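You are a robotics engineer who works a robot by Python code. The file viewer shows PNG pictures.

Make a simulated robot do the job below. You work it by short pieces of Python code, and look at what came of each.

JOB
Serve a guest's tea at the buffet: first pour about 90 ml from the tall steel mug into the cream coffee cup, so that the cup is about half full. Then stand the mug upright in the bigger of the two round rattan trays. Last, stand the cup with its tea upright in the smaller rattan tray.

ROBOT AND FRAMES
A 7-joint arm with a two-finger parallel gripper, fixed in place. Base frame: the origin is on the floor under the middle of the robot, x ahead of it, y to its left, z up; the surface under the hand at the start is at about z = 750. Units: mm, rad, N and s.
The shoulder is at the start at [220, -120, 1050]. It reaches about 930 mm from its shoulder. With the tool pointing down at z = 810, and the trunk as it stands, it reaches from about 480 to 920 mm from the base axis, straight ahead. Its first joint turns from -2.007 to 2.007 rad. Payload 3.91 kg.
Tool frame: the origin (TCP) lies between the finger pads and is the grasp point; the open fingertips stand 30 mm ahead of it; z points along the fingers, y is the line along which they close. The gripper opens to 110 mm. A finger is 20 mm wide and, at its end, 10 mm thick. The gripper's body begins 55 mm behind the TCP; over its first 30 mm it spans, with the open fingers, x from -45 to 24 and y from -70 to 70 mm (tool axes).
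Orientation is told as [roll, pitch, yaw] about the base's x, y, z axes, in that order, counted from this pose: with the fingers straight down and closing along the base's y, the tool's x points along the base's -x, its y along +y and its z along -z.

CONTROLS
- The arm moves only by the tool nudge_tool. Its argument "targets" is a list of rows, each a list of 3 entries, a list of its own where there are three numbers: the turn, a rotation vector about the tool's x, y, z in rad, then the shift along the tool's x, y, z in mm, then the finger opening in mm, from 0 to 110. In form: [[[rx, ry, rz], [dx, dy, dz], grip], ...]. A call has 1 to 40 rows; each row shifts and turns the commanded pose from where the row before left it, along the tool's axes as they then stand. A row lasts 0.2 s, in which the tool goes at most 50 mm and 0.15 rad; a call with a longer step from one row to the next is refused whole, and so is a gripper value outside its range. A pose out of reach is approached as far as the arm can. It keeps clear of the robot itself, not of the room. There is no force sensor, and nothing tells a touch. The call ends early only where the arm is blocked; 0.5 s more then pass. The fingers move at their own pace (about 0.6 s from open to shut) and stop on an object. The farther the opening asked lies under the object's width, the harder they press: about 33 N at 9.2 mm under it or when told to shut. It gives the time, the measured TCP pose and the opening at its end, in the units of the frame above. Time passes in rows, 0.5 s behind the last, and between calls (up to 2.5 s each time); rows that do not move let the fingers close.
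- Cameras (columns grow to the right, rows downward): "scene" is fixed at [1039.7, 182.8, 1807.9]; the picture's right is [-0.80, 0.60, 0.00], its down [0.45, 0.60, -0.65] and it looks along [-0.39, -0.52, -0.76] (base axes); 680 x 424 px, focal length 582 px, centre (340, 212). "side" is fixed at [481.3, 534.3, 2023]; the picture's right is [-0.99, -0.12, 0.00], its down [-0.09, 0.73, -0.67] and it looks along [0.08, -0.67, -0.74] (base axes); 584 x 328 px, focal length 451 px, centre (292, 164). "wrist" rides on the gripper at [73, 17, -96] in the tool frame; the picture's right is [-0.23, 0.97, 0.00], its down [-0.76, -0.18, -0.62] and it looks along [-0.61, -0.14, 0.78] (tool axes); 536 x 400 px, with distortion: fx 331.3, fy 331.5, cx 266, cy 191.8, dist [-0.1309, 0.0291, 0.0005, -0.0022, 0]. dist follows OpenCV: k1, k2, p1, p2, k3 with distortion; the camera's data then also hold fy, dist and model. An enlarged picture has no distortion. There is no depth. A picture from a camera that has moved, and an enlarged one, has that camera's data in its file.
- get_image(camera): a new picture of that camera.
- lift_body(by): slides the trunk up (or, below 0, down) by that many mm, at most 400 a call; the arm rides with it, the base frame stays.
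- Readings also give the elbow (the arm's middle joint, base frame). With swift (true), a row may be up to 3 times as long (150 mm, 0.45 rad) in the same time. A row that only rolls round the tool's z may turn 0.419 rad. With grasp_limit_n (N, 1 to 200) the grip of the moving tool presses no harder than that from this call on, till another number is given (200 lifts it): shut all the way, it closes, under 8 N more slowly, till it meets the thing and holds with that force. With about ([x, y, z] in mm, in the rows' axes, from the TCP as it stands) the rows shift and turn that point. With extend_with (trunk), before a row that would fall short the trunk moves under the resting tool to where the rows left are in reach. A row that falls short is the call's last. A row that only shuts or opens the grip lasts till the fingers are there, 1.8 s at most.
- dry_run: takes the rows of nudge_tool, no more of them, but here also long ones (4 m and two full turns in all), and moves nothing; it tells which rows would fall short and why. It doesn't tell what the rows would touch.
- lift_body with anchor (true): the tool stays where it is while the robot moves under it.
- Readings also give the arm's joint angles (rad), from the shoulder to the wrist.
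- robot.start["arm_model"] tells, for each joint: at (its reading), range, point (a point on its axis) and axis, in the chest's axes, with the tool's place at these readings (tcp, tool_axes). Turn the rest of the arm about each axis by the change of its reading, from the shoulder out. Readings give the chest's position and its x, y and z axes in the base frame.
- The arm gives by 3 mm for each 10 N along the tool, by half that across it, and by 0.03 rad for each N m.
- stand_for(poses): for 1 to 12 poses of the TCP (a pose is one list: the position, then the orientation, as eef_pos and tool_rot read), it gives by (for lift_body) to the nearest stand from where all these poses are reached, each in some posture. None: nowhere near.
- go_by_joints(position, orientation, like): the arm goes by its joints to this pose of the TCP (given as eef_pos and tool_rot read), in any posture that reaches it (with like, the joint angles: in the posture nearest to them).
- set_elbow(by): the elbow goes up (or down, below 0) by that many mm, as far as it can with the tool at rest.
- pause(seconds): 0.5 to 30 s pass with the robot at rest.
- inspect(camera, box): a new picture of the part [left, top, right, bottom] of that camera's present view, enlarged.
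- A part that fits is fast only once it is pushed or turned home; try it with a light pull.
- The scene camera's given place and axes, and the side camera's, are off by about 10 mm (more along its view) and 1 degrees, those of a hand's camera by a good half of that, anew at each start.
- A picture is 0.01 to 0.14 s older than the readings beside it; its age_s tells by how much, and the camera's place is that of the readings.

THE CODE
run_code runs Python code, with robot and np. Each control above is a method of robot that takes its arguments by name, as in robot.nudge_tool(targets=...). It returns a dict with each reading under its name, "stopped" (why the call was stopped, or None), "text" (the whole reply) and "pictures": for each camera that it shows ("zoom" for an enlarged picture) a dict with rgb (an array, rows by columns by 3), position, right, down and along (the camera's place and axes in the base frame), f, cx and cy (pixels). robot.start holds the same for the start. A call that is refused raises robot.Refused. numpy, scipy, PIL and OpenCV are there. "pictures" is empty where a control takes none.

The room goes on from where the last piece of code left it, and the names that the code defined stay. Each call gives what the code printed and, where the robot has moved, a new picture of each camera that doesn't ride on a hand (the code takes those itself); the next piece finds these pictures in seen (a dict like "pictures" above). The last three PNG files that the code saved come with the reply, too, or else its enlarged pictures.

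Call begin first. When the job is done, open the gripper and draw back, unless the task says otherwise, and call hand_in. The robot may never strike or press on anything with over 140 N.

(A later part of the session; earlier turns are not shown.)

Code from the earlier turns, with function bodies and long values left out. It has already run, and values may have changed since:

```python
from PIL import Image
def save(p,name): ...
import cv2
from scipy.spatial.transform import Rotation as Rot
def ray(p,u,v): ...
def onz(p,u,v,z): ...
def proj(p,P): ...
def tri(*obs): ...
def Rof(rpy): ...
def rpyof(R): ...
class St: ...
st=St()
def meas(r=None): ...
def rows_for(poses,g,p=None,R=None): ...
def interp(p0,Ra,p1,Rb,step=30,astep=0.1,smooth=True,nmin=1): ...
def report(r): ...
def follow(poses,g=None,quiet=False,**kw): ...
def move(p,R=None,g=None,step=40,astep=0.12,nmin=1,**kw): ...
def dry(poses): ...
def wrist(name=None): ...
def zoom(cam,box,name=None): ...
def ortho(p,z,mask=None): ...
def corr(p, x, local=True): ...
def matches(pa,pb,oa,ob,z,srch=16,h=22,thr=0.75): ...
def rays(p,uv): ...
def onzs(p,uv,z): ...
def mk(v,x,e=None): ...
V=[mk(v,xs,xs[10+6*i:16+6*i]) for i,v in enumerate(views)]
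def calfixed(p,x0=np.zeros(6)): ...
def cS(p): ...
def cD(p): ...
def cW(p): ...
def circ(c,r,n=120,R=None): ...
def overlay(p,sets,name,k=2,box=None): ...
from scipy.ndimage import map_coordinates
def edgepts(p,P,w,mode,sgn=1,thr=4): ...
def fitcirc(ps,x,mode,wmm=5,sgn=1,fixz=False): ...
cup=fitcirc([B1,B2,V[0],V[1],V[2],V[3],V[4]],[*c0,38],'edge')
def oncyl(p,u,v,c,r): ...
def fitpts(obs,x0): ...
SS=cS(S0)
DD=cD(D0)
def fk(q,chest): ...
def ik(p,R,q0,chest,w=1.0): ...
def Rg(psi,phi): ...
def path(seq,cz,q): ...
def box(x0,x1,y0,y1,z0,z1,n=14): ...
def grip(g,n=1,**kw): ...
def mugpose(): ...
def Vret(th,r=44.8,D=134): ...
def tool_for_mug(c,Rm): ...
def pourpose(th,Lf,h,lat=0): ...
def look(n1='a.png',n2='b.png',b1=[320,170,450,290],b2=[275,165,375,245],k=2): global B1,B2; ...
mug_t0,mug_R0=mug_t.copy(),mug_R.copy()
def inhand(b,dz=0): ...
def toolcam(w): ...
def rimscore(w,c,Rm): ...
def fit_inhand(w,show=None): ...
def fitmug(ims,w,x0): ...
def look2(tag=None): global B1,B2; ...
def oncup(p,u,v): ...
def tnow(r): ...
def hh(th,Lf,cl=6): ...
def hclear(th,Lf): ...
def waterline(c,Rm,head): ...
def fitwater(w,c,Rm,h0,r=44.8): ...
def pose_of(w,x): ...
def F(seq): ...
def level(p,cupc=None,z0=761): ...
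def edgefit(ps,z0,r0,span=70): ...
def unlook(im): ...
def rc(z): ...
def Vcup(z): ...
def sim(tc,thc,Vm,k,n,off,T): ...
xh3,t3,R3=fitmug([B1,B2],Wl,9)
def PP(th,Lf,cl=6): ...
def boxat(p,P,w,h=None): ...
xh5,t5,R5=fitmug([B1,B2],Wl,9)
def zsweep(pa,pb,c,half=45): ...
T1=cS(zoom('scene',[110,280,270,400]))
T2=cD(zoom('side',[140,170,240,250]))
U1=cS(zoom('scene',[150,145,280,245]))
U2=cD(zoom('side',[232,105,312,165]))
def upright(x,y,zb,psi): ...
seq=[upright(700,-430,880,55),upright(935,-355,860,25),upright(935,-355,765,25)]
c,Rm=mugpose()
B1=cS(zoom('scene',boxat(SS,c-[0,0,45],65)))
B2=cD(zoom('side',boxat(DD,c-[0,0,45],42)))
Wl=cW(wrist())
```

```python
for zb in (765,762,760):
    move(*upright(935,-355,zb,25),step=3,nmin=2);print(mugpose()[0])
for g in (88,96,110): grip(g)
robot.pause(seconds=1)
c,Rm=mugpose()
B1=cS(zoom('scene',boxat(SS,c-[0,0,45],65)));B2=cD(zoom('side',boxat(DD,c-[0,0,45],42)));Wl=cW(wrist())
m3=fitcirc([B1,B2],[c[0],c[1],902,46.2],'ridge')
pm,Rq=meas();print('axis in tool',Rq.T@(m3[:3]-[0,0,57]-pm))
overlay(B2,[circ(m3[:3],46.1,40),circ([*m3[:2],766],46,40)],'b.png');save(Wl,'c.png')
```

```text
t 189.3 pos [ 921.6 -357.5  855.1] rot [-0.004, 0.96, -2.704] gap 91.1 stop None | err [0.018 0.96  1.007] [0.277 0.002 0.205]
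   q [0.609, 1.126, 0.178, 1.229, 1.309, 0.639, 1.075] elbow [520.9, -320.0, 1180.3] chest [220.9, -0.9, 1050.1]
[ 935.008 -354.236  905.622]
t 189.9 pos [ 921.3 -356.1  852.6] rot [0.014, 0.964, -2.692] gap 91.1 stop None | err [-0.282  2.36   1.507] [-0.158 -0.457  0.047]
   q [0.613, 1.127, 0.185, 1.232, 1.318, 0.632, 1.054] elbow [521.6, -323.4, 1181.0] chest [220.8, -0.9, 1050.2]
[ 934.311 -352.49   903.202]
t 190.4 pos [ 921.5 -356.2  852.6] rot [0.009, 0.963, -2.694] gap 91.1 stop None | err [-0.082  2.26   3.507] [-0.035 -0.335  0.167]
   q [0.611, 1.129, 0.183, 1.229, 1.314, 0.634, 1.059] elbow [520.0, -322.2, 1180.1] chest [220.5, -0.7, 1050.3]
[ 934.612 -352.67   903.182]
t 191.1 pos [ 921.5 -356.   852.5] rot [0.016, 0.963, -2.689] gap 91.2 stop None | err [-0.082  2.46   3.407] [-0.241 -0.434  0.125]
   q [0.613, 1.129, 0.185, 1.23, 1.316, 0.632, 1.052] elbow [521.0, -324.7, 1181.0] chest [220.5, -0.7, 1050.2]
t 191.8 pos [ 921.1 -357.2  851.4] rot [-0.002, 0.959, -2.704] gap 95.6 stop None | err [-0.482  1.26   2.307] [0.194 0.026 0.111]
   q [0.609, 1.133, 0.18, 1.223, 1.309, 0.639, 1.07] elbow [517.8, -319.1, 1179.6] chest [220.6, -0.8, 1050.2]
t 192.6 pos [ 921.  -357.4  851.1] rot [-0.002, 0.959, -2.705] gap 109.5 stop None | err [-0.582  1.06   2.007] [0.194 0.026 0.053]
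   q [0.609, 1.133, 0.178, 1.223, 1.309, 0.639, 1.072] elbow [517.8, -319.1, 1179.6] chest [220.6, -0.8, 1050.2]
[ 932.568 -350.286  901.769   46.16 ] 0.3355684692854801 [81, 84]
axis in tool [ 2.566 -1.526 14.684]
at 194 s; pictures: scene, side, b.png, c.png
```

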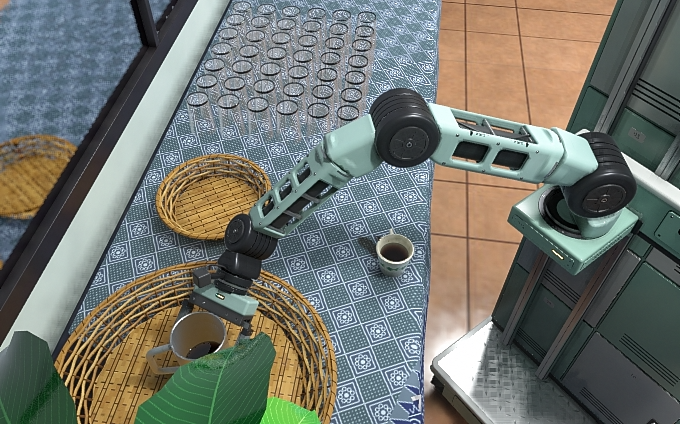

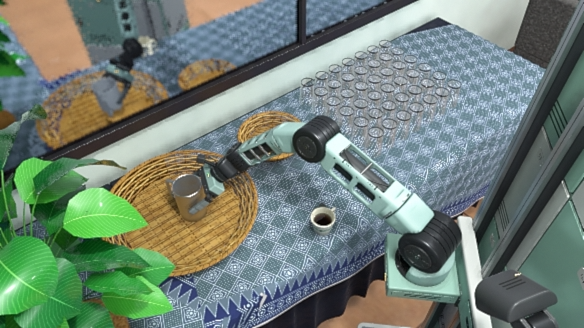

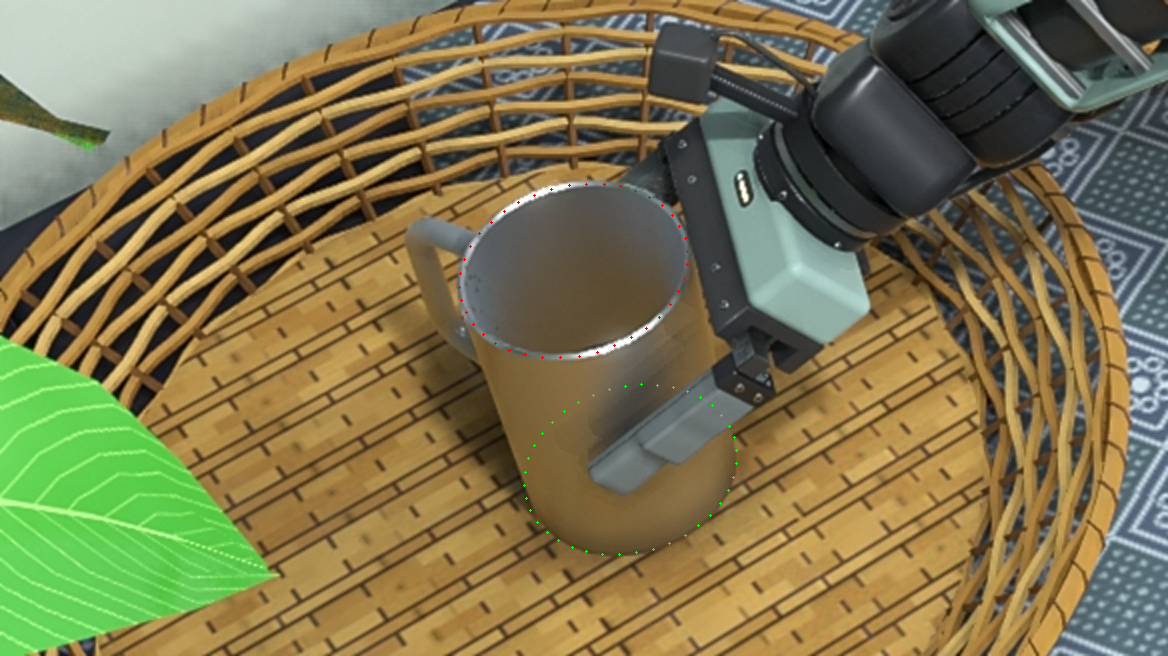

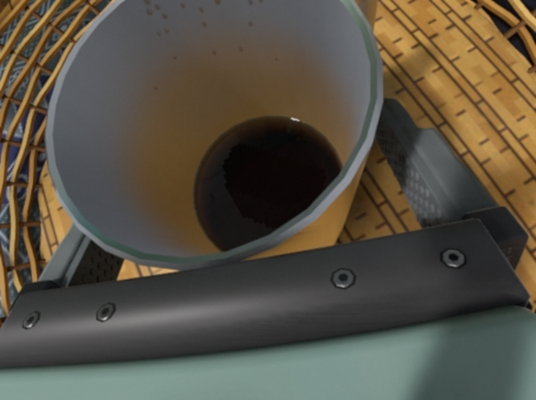

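```python
move(st.p-st.R[:,2]*110,step=16)
move(st.p+[-30,-20,90],step=30)
B1=cS(zoom('scene',boxat(SS,m3[:3]-[0,0,45],65)));B2=cD(zoom('side',boxat(DD,m3[:3]-[0,0,45],42)))
m4=fitcirc([B1,B2],m3,'ridge')
for u,v in ((310,250),): pass
overlay(B1,[circ(m4[:3],46.1,40),circ([*m4[:2],795],44.8,40)],'a.png');overlay(B2,[circ(m4[:3],46.1,40),circ([*m4[:2],766],46,40)],'b.png')
GC=Rg(40,55);CC=np.array([cup[0],cup[1],821.]);GP=Rg(-5,55);CP=np.array([712,-707,828.5])
seq=[([600,-420,1000],Rg(40,45)),(CC-GC[:,2]*110,GC),(CC,GC),(CC+[0,0,100],GC),(CP+[0,0,95],GP),(CP,GP),(CP-GP[:,2]*110,GP)]
dry(seq);path([(str(i),s) for i,s in enumerate(seq)],1050,np.array(st.last['joint angles']))
```

```text
t 196.2 pos [ 839.4 -393.4  914.3] rot [-0.004, 0.959, -2.705] gap 109.5 stop None | err [-0.61   3.047  1.938] [0.253 0.054 0.147]
   q [0.757, 0.916, 0.187, 1.492, 1.306, 0.712, 0.988] elbow [459.6, -342.1, 1253.7] chest [220.6, -0.9, 1050.2]
t 197.8 pos [ 811.1 -415.9 1004.6] rot [-0.004, 0.959, -2.705] gap 109.5 stop None | err [1.09  0.547 2.238] [0.253 0.054 0.147]
   q [0.768, 0.738, 0.108, 1.518, 1.21, 0.84, 1.155] elbow [428.2, -314.5, 1306.6] chest [221.4, -1.8, 1049.6]
[ 932.494 -350.597  901.373   46.355] 0.28503286385747373 [64, 66]
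every row is in reach
  0 [ 0.972  0.504 -0.001  1.889  0.922  1.083  0.876] err 0.0 elbow [ 343. -299. 1366.] wrist [ 489. -513. 1145.]
  1 [ 1.111  0.435 -0.082  2.339  0.902  0.82   0.474] err 0.0 elbow [ 305. -296. 1381.] wrist [ 354. -446. 1079.]
  2 [1.079 0.686 0.084 2.369 1.281 0.578 0.176] err 0.0 elbow [ 352. -357. 1322.] wrist [ 403. -406.  989.]
  3 [ 0.999  0.387 -0.005  2.38   0.995  0.748  0.564] err 0.0 elbow [ 318. -271. 1390.] wrist [ 403. -406. 1089.]
  4 [ 0.884  1.132 -0.292  0.842  0.927  0.962  1.798] err 0.0 elbow [ 441. -406. 1180.] wrist [ 595. -697. 1091.]
  5 [ 0.903  1.27  -0.243  0.834  0.975  0.85   1.697] err 0.0 elbow [ 446. -420. 1129.] wrist [ 595. -697.  996.]
  6 [ 0.949  1.006 -0.248  1.117  0.966  0.894  1.599] err 0.0 elbow [ 413. -403. 1224.] wrist [ 532. -691. 1086.]
at 198 s; pictures: scene, side, a.png, b.png
```

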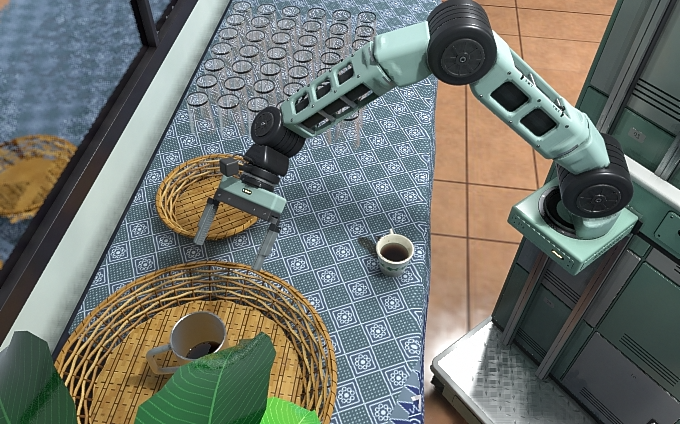

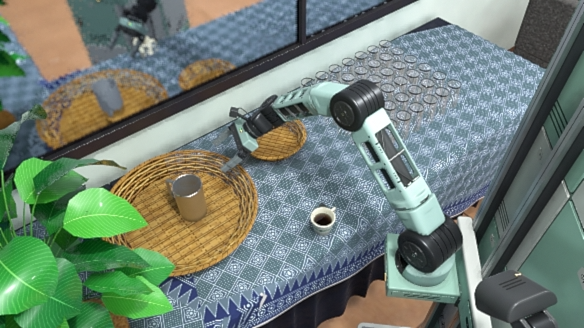

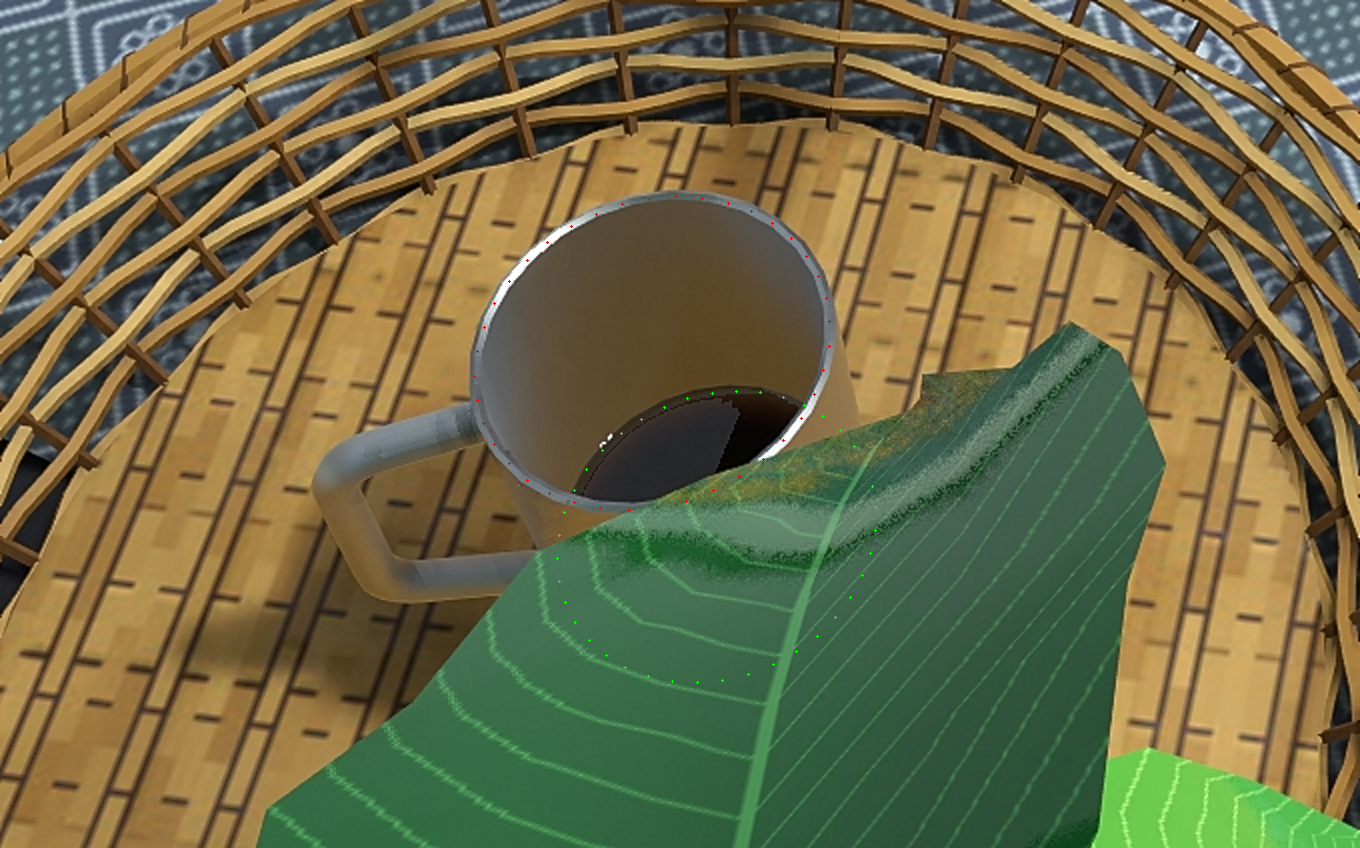

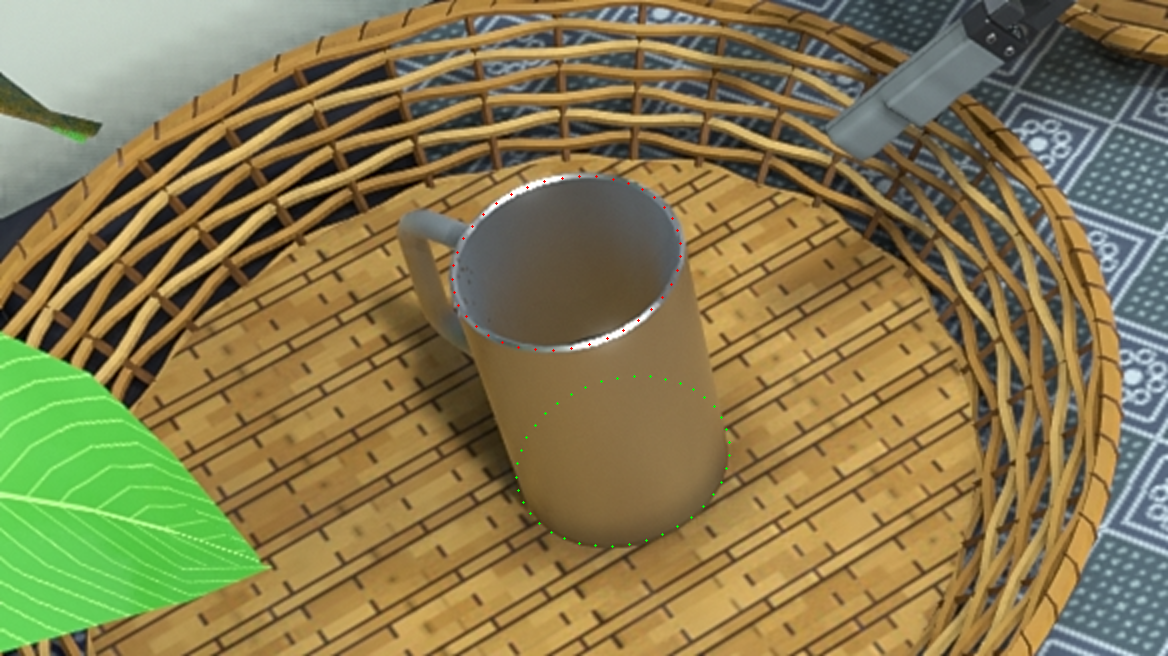

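```python
GC=Rg(50,55)
move([600,-420,1000],Rg(45,45),quiet=True)
move(CC-GC[:,2]*115,GC,step=30)
robot.pause(seconds=1.5)
B1=cS(zoom('scene',[345,205,435,285]));B2=cD(zoom('side',[292,188,355,240]));Wl=cW(wrist())
cup3=fitcirc([B1,B2,Wl],cup,'edge')
for p,n in ((B1,'a'),(B2,'b'),(Wl,'c')): overlay(p,[circ(cup[:3],cup[3],40)],n+'.png',k=1 if n!='c' else 2)
```

```text
t 202.9 pos [ 449.6 -379.8  916.2] rot [-0.005, 0.611, -2.274] gap 109.5 stop None | err [-0.885  0.735  0.998] [ 0.157  0.174 -0.126]
   q [1.079, 0.461, -0.093, 2.243, 0.761, 0.913, 0.485] elbow [311.0, -300.3, 1375.5] chest [221.1, -1.8, 1049.7]
[ 492.947 -330.146  822.827   39.791] 0.16768910218862132 [119, 117, 119]
at 204 s; pictures: scene, side, a.png, b.png, c.png
```

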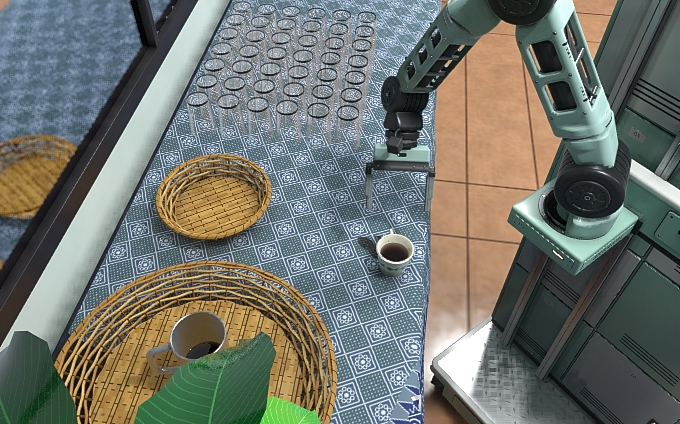

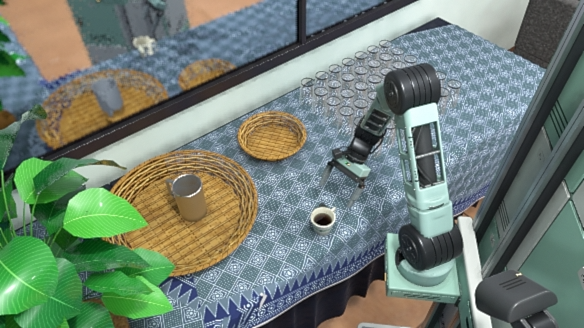

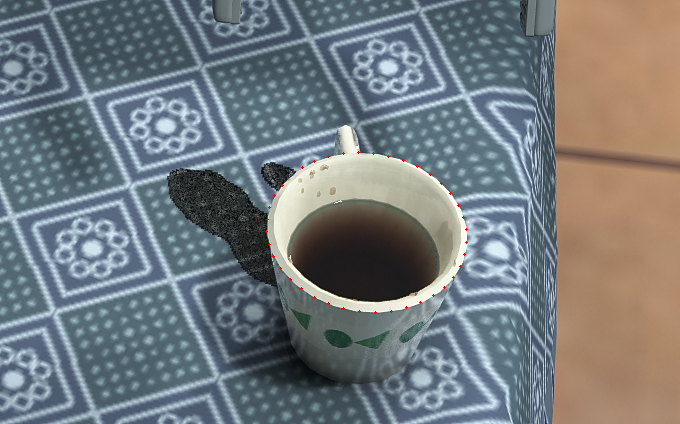

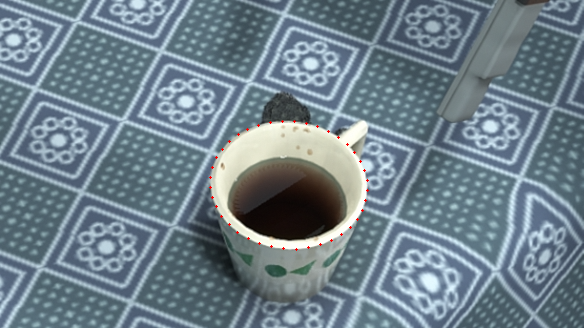

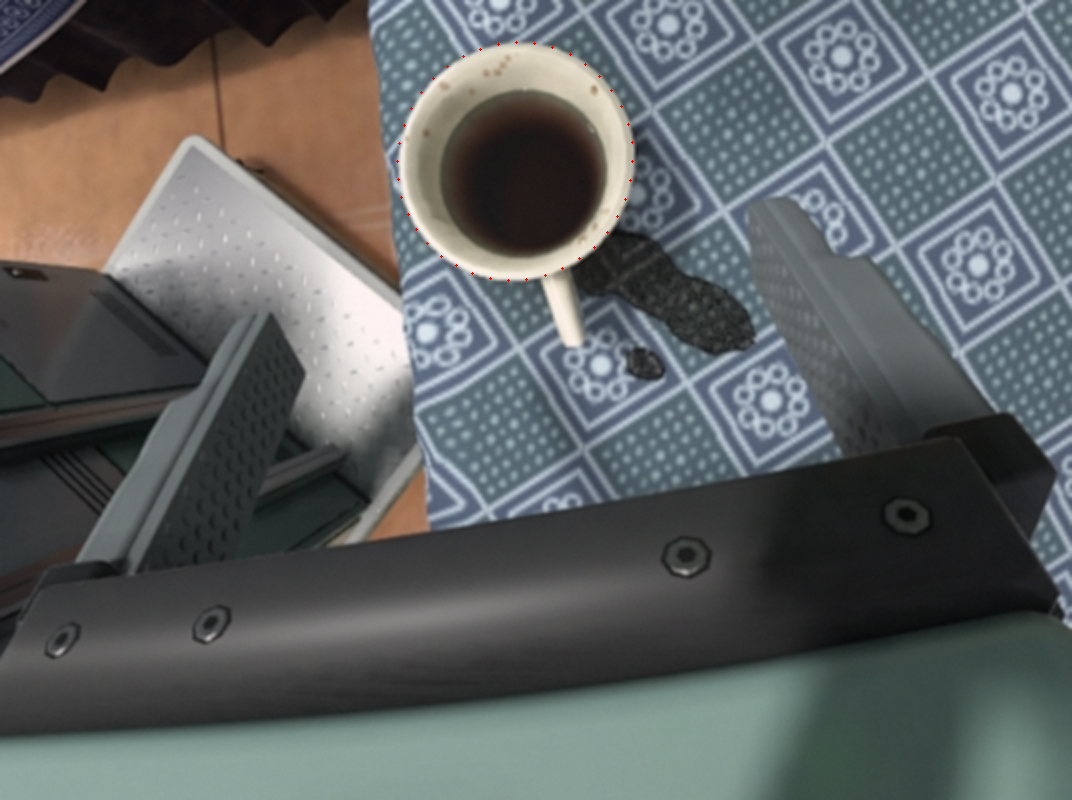

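```python
CC=np.array([cup3[0],cup3[1],822.])
def cupcheck():
    global B1,B2,Wl
    Wl=cW(wrist());B1=cS(zoom('scene',[345,205,435,285]));B2=cD(zoom('side',[292,188,355,240]))
    c=fitcirc([B1,Wl],cup3,'edge');pm,Rq=meas();print('cup in tool',Rq.T@(c[:3]-pm));return c
move(CC-GC[:,2]*55,GC,step=15,quiet=True);c=cupcheck()
if np.linalg.norm(c[:3]-cup3[:3])<2.5:
    move(CC-GC[:,2]*2,GC,step=12);c=cupcheck()
    if np.linalg.norm(c[:3]-cup3[:3])<2.5:
        pm,Rq=meas();dy=(Rq.T@(c[:3]-pm))[1]
        move(st.p+st.R[:,1]*dy,g=90,nmin=2,quiet=True)
        grip(0,grasp_limit_n=6)
        grip(0,3,grasp_limit_n=22)
        c=cupcheck()
for p,n in ((B1,'a'),(B2,'b'),(Wl,'c')): overlay(p,[circ(cup[:3],cup[3],40)],n+'.png',k=1 if n!='c' else 2)
```

```text
[ 491.737 -330.89   821.269   40.048] 0.21005877631600356 [118, 120]
cup in tool [-2.524  1.824 56.006]
t 207.9 pos [ 491.5 -329.4  825.1] rot [-0.007, 0.611, -2.274] gap 109.5 stop None | err [-0.71   1.625  1.462] [ 0.218  0.246 -0.061]
   q [1.045, 0.681, 0.061, 2.313, 1.052, 0.635, 0.267] elbow [356.8, -350.7, 1321.6] chest [221.2, -1.8, 1049.7]
[ 492.555 -330.244  822.363   39.743] 0.23834690018157545 [116, 89]
cup in tool [-1.539  1.366  2.254]
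t 211.8 pos [ 491.9 -330.3  825. ] rot [-0.007, 0.615, -2.277] gap 79.5 stop None | err [-1.357  1.603  1.362] [ 0.393  0.097 -0.232]
   q [1.047, 0.684, 0.061, 2.307, 1.049, 0.641, 0.271] elbow [355.9, -353.6, 1320.2] chest [221.1, -1.8, 1049.7]
t 212.5 pos [ 492.3 -330.6  824.1] rot [-0.002, 0.615, -2.272] gap 79.2 stop None | err [-0.957  1.303  0.462] [ 0.242 -0.081 -0.11 ]
   q [1.051, 0.684, 0.065, 2.311, 1.056, 0.637, 0.26] elbow [356.5, -350.8, 1323.0] chest [221.2, -1.8, 1049.7]
[ 493.498 -329.849  823.316   39.717] 0.285266766817017 [107, 87]
cup in tool [0.648 0.434 1.416]
at 213 s; pictures: scene, side, a.png, b.png, c.png
```

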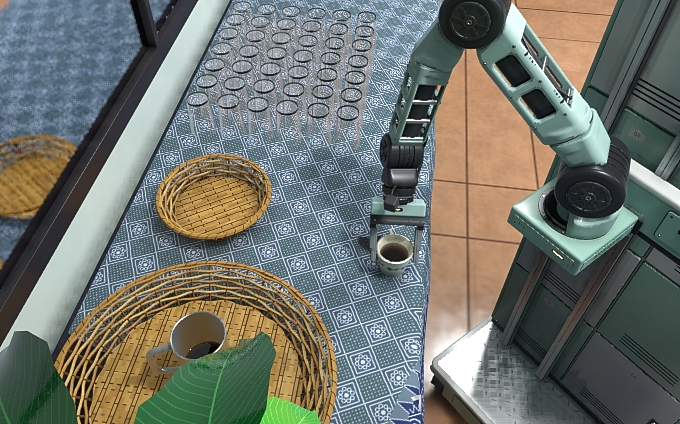

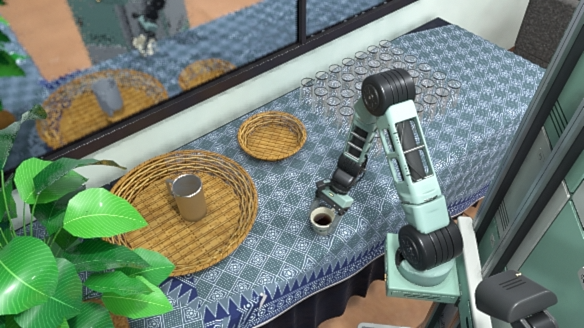

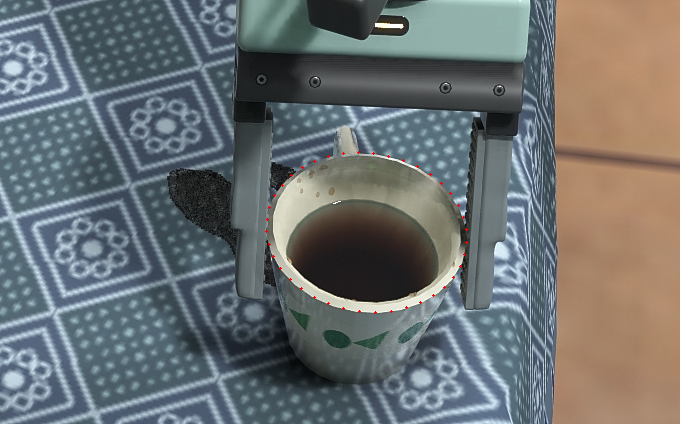

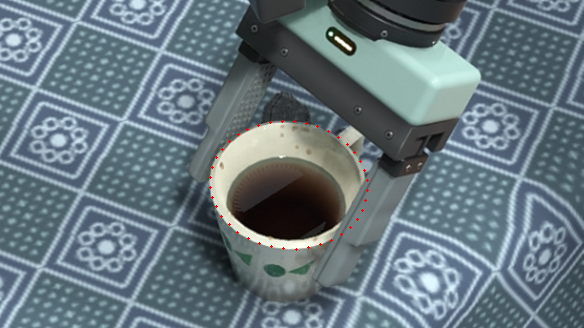

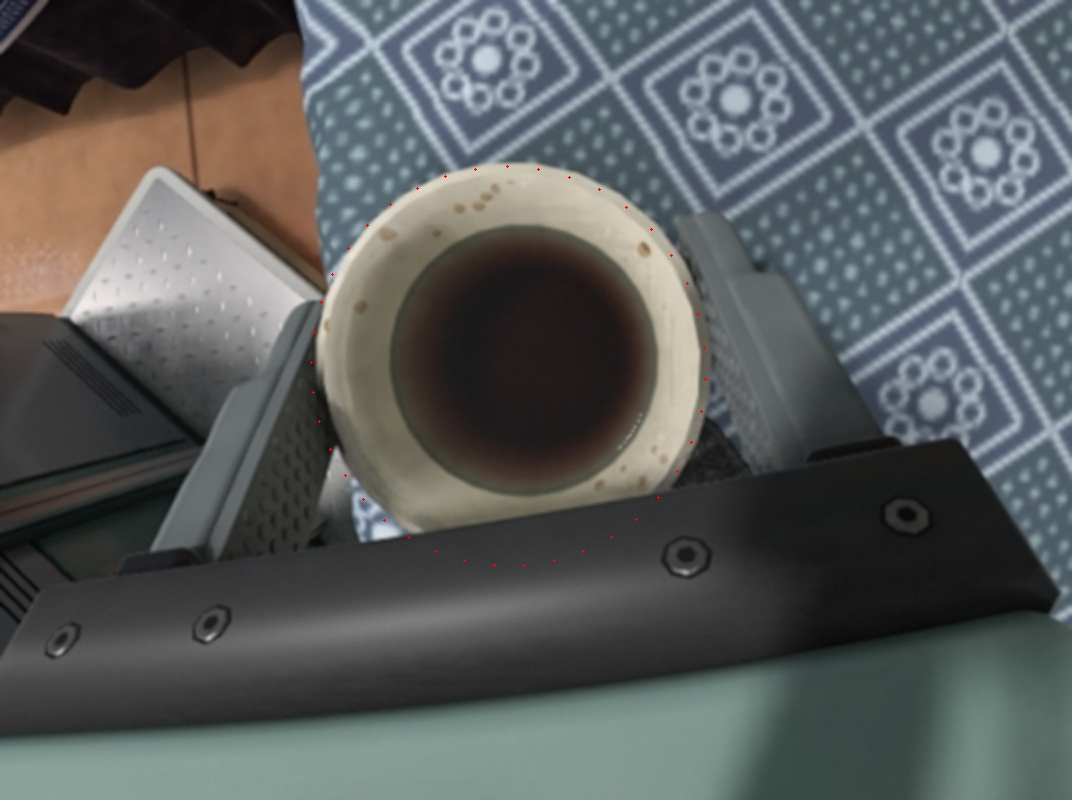

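```python
Wc0=Wl;pc,Rc=meas();cup_t=Rc.T@(np.array([493.2,-330,823.1])-pc);cup_R=Rc.T@Rot.from_euler('z',50,degrees=True).as_matrix();zc0=pc[2]
move(st.p+[0,0,12],step=3)
robot.pause(seconds=2)
def cuppose():
    p,R=meas();return p+R@cup_t,R@cup_R
def cuplook():
    global B1,B2,Wl
    c,Rm=cuppose()
    B1=cS(zoom('scene',boxat(SS,c-[0,0,25],42)));B2=cD(zoom('side',boxat(DD,c-[0,0,25],30)));Wl=cW(wrist())
    S=[circ(c,39.8,40,Rm),circ(c-Rm[:,2]*68,25,30,Rm)]
    overlay(B1,S,'a.png');overlay(B2,S,'b.png');Image.fromarray(np.hstack([Wc0['rgb'],Wl['rgb']]).astype(np.uint8)).save('c.png')
cuplook()
```

```text
t 214.2 pos [ 493.5 -331.2  836.9] rot [0.002, 0.618, -2.268] gap 79.1 stop None | err [0.243 0.703 1.262] [ 0.253 -0.334 -0.013]
   q [1.042, 0.648, 0.054, 2.314, 1.033, 0.658, 0.295] elbow [353.6, -344.8, 1330.4] chest [221.2, -1.8, 1049.7]
at 216 s; pictures: scene, side, a.png, b.png, c.png
```

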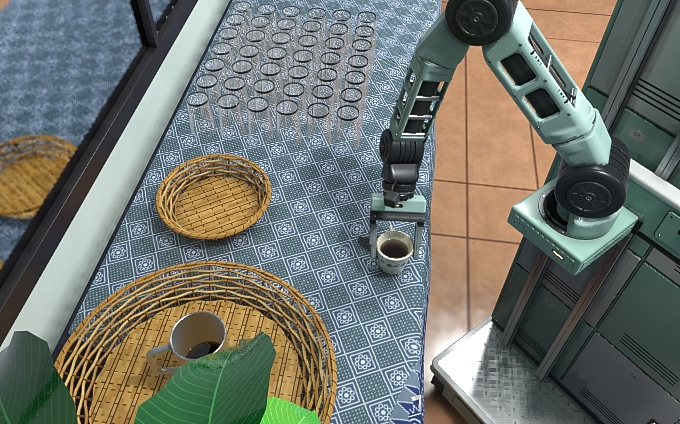

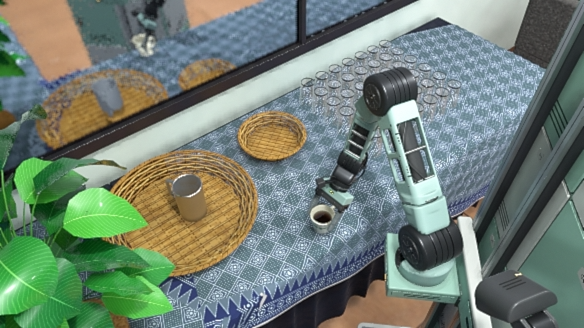

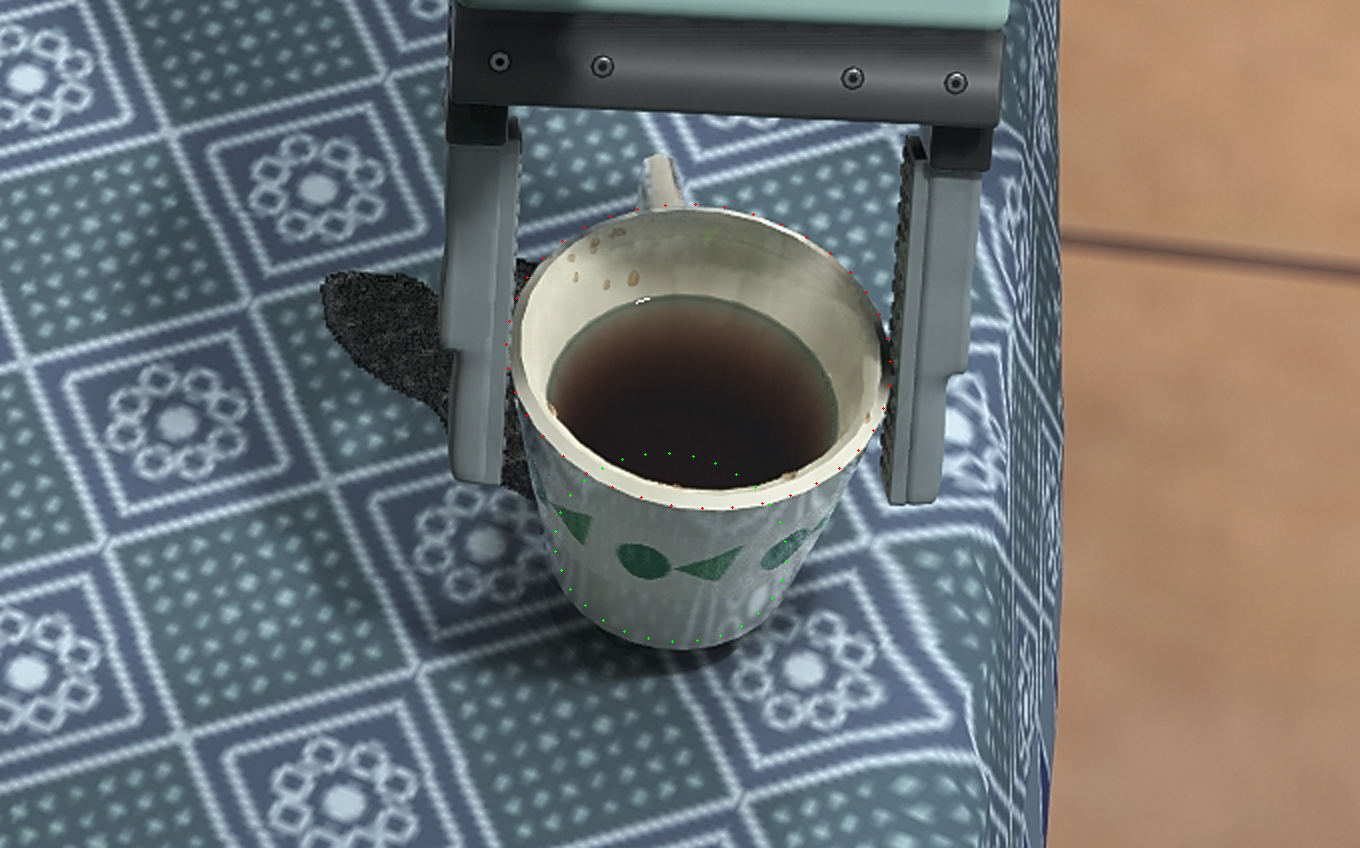

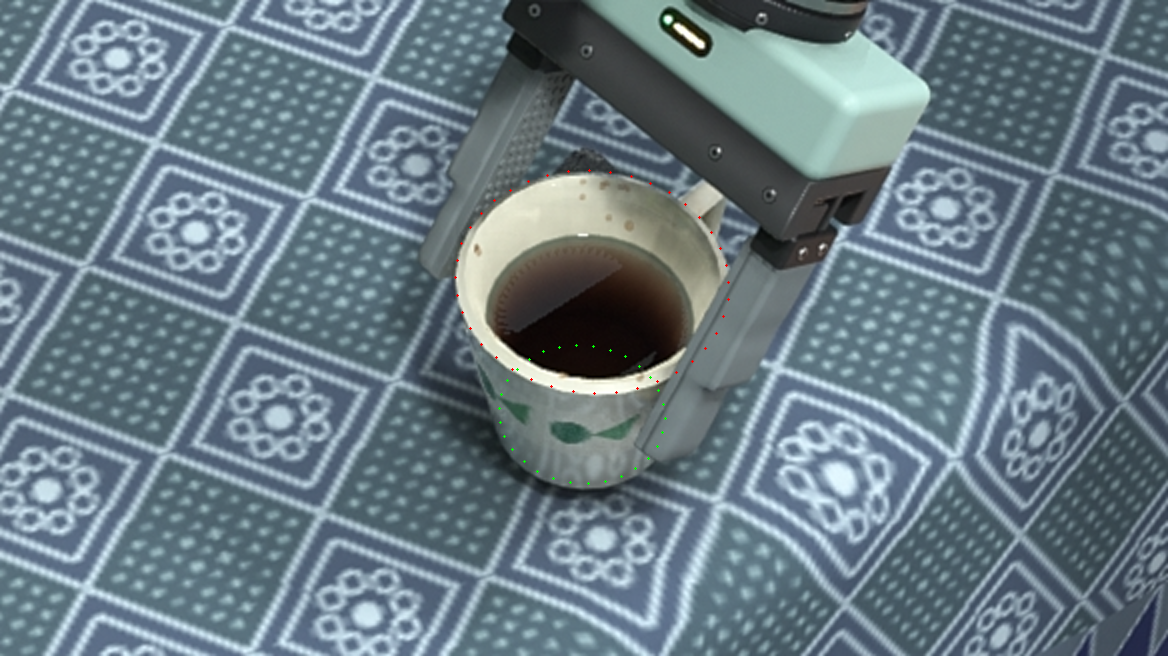

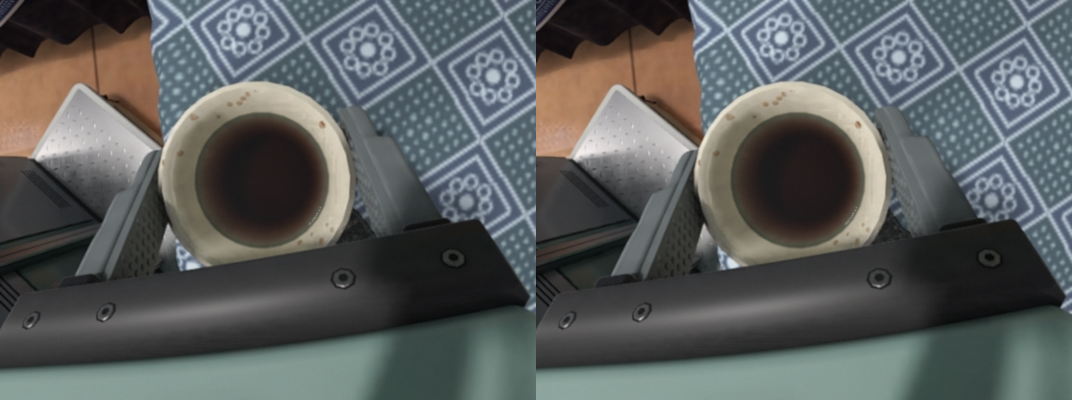

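```python
move(st.p+[0,0,88],step=14,quiet=True)
dry([([714,-709,925],GP),([714,-709,830],GP)])
move([714,-709,925],GP,step=18,astep=0.05)
move([714,-709,841],GP,step=12)
robot.pause(seconds=1)
cuplook();print(cuppose()[0])
```

```text
every row is in reach
t 227.0 pos [ 714.8 -707.6  925. ] rot [-0.002, 0.613, 3.059] gap 79.1 stop None | err [0.8 1.4 0. ] [ 0.083 -0.13   0.334]
   q [0.885, 1.131, -0.291, 0.829, 0.923, 0.972, 1.805] elbow [440.0, -406.3, 1178.8] chest [221.5, -2.2, 1049.6]
t 230.6 pos [ 713.1 -707.2  840. ] rot [-0.005, 0.611, 3.052] gap 79.1 stop None | err [-0.9  1.8 -1. ] [ 0.233 -0.028  0.031]
   q [0.901, 1.244, -0.241, 0.841, 0.962, 0.862, 1.717] elbow [446.8, -419.1, 1136.5] chest [221.5, -2.2, 1049.6]
[ 714.105 -707.588  838.995]
at 232 s; pictures: scene, side, a.png, b.png, c.png
```

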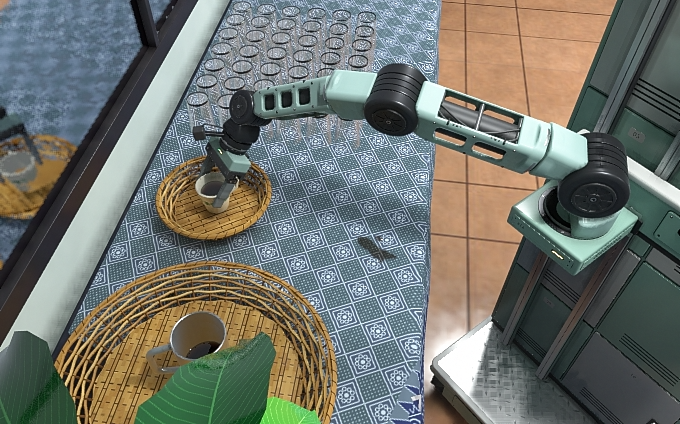

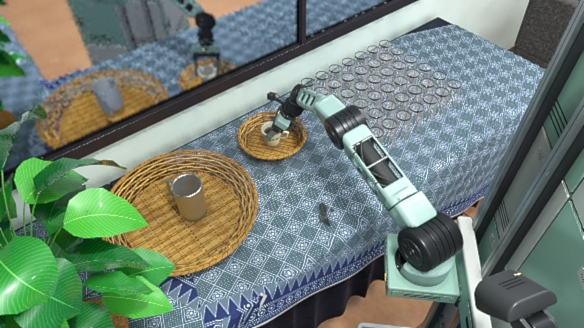

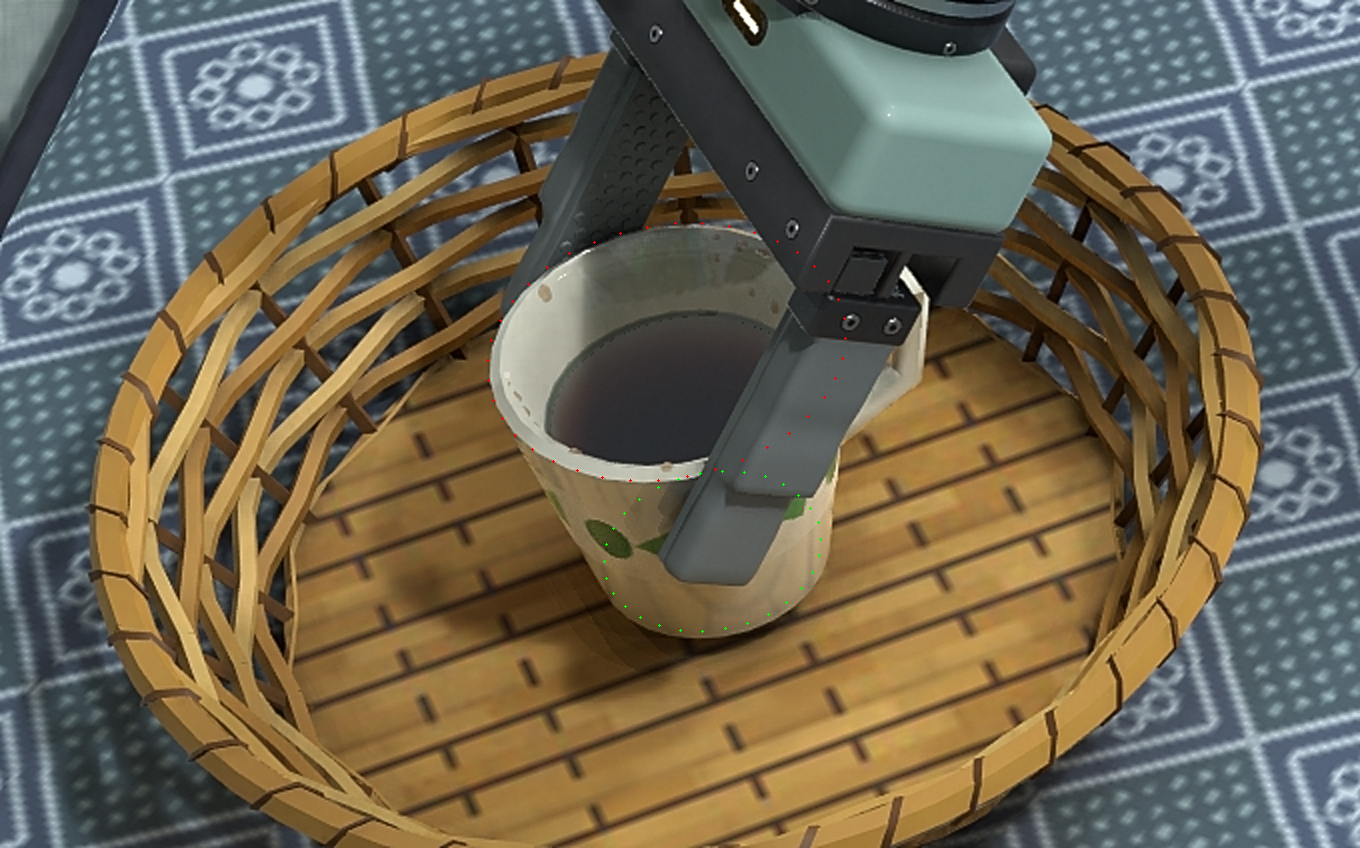

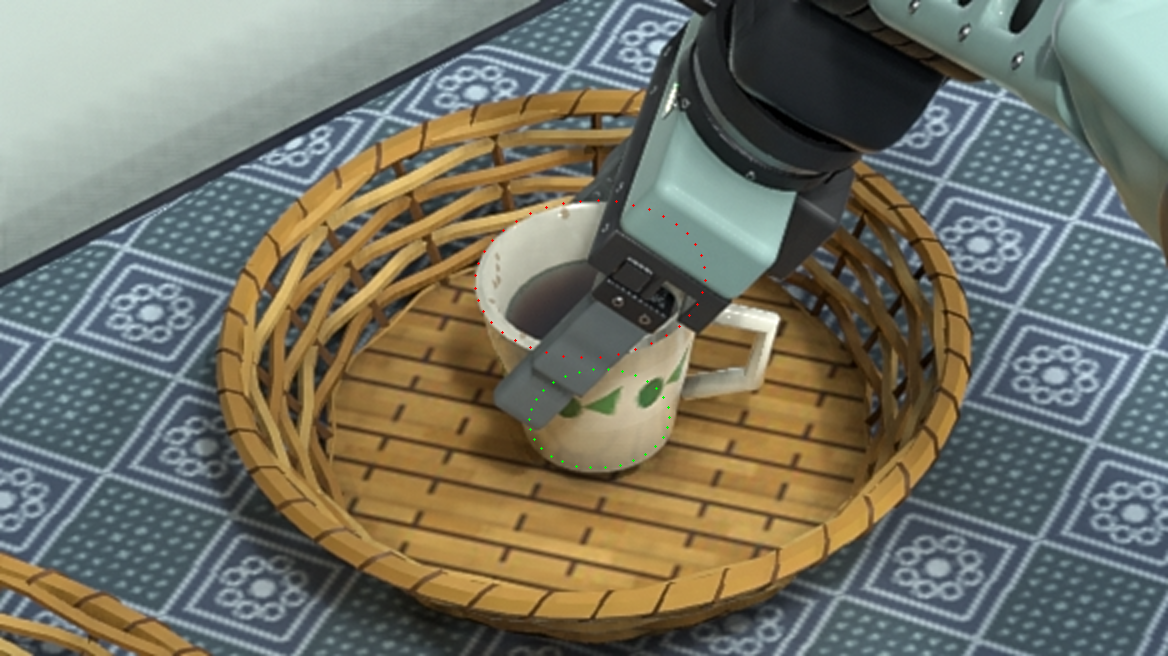

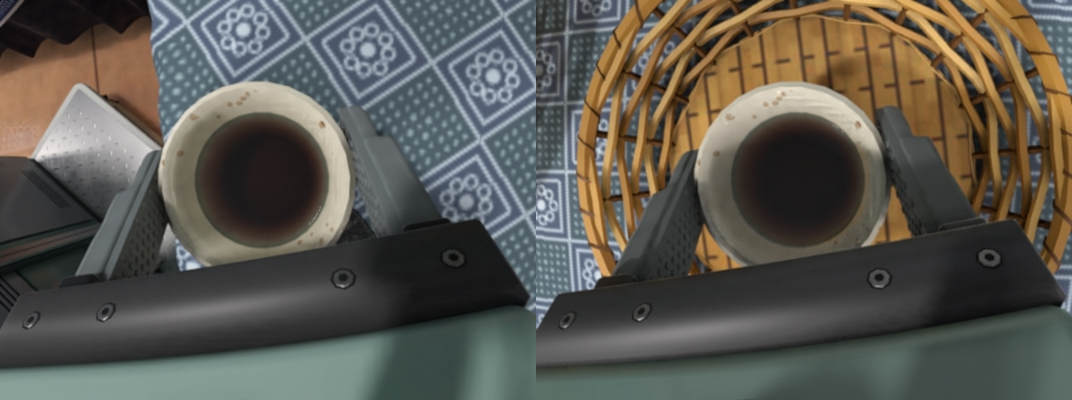

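```python
for z in (835,832.5,830.5,829.5):
    r=move([714,-709,z],GP,step=2.5,nmin=2)
    if r['eef_pos'][2]<831.2 or r['eef_pos'][2]-z>2.0: break
for g in (77,83,105): grip(g)
robot.pause(seconds=1)
cuplook();cf=fitcirc([B1,Wl],[*cuppose()[0][:2],830.5,39.8],'edge')
```

```text
t 232.7 pos [ 713.7 -706.2  835.6] rot [-0.005, 0.61, 3.048] gap 79.1 stop None | err [-0.3  2.8  0.6] [ 0.238  0.028 -0.198]
   q [0.902, 1.251, -0.239, 0.838, 0.962, 0.857, 1.714] elbow [444.5, -420.8, 1136.5] chest [221.5, -2.2, 1049.6]
t 233.4 pos [ 713.  -707.2  833.3] rot [-0.005, 0.61, 3.048] gap 79.1 stop None | err [-1.   1.8  0.8] [ 0.238  0.028 -0.198]
   q [0.902, 1.255, -0.237, 0.838, 0.963, 0.853, 1.71] elbow [442.8, -420.3, 1135.1] chest [221.5, -2.2, 1049.6]
t 234.2 pos [ 712.8 -707.3  831.5] rot [-0.005, 0.61, 3.048] gap 79.1 stop None | err [-1.2  1.7  1. ] [ 0.238  0.028 -0.198]
   q [0.904, 1.257, -0.236, 0.84, 0.965, 0.852, 1.707] elbow [443.7, -419.9, 1132.5] chest [221.5, -2.2, 1049.6]
t 234.7 pos [ 713.2 -707.6  831.1] rot [-0.005, 0.612, 3.051] gap 79.1 stop None | err [-0.8  1.4  1.6] [ 0.228 -0.086 -0.026]
   q [0.904, 1.26, -0.236, 0.833, 0.963, 0.855, 1.71] elbow [446.7, -418.4, 1130.5] chest [221.4, -2.2, 1049.7]
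t 235.4 pos [ 713.3 -707.8  831.1] rot [-0.007, 0.613, 3.049] gap 79.1 stop None | err [-0.7  1.2  1.6] [ 0.316 -0.151 -0.075]
   q [0.906, 1.264, -0.236, 0.827, 0.963, 0.859, 1.712] elbow [443.7, -418.5, 1131.5] chest [221.3, -2.0, 1049.7]
t 236.4 pos [ 713.5 -708.6  831.5] rot [-0.005, 0.609, 3.052] gap 87.4 stop None | err [-0.5  0.4  2. ] [0.243 0.086 0.031]
   q [0.904, 1.264, -0.239, 0.829, 0.96, 0.857, 1.714] elbow [445.1, -419.0, 1130.7] chest [221.4, -2.2, 1049.6]
t 237.4 pos [ 713.4 -707.5  830.7] rot [-0.007, 0.606, 3.051] gap 105.3 stop None | err [-0.6  1.5  1.2] [0.353 0.248 0.039]
   q [0.902, 1.265, -0.241, 0.824, 0.958, 0.859, 1.717] elbow [445.1, -419.0, 1130.7] chest [221.4, -2.1, 1049.6]
[ 713.594 -707.377  829.764   39.676] 0.182876269045817 [87, 74]
at 238 s; pictures: scene, side, a.png, b.png, c.png
```

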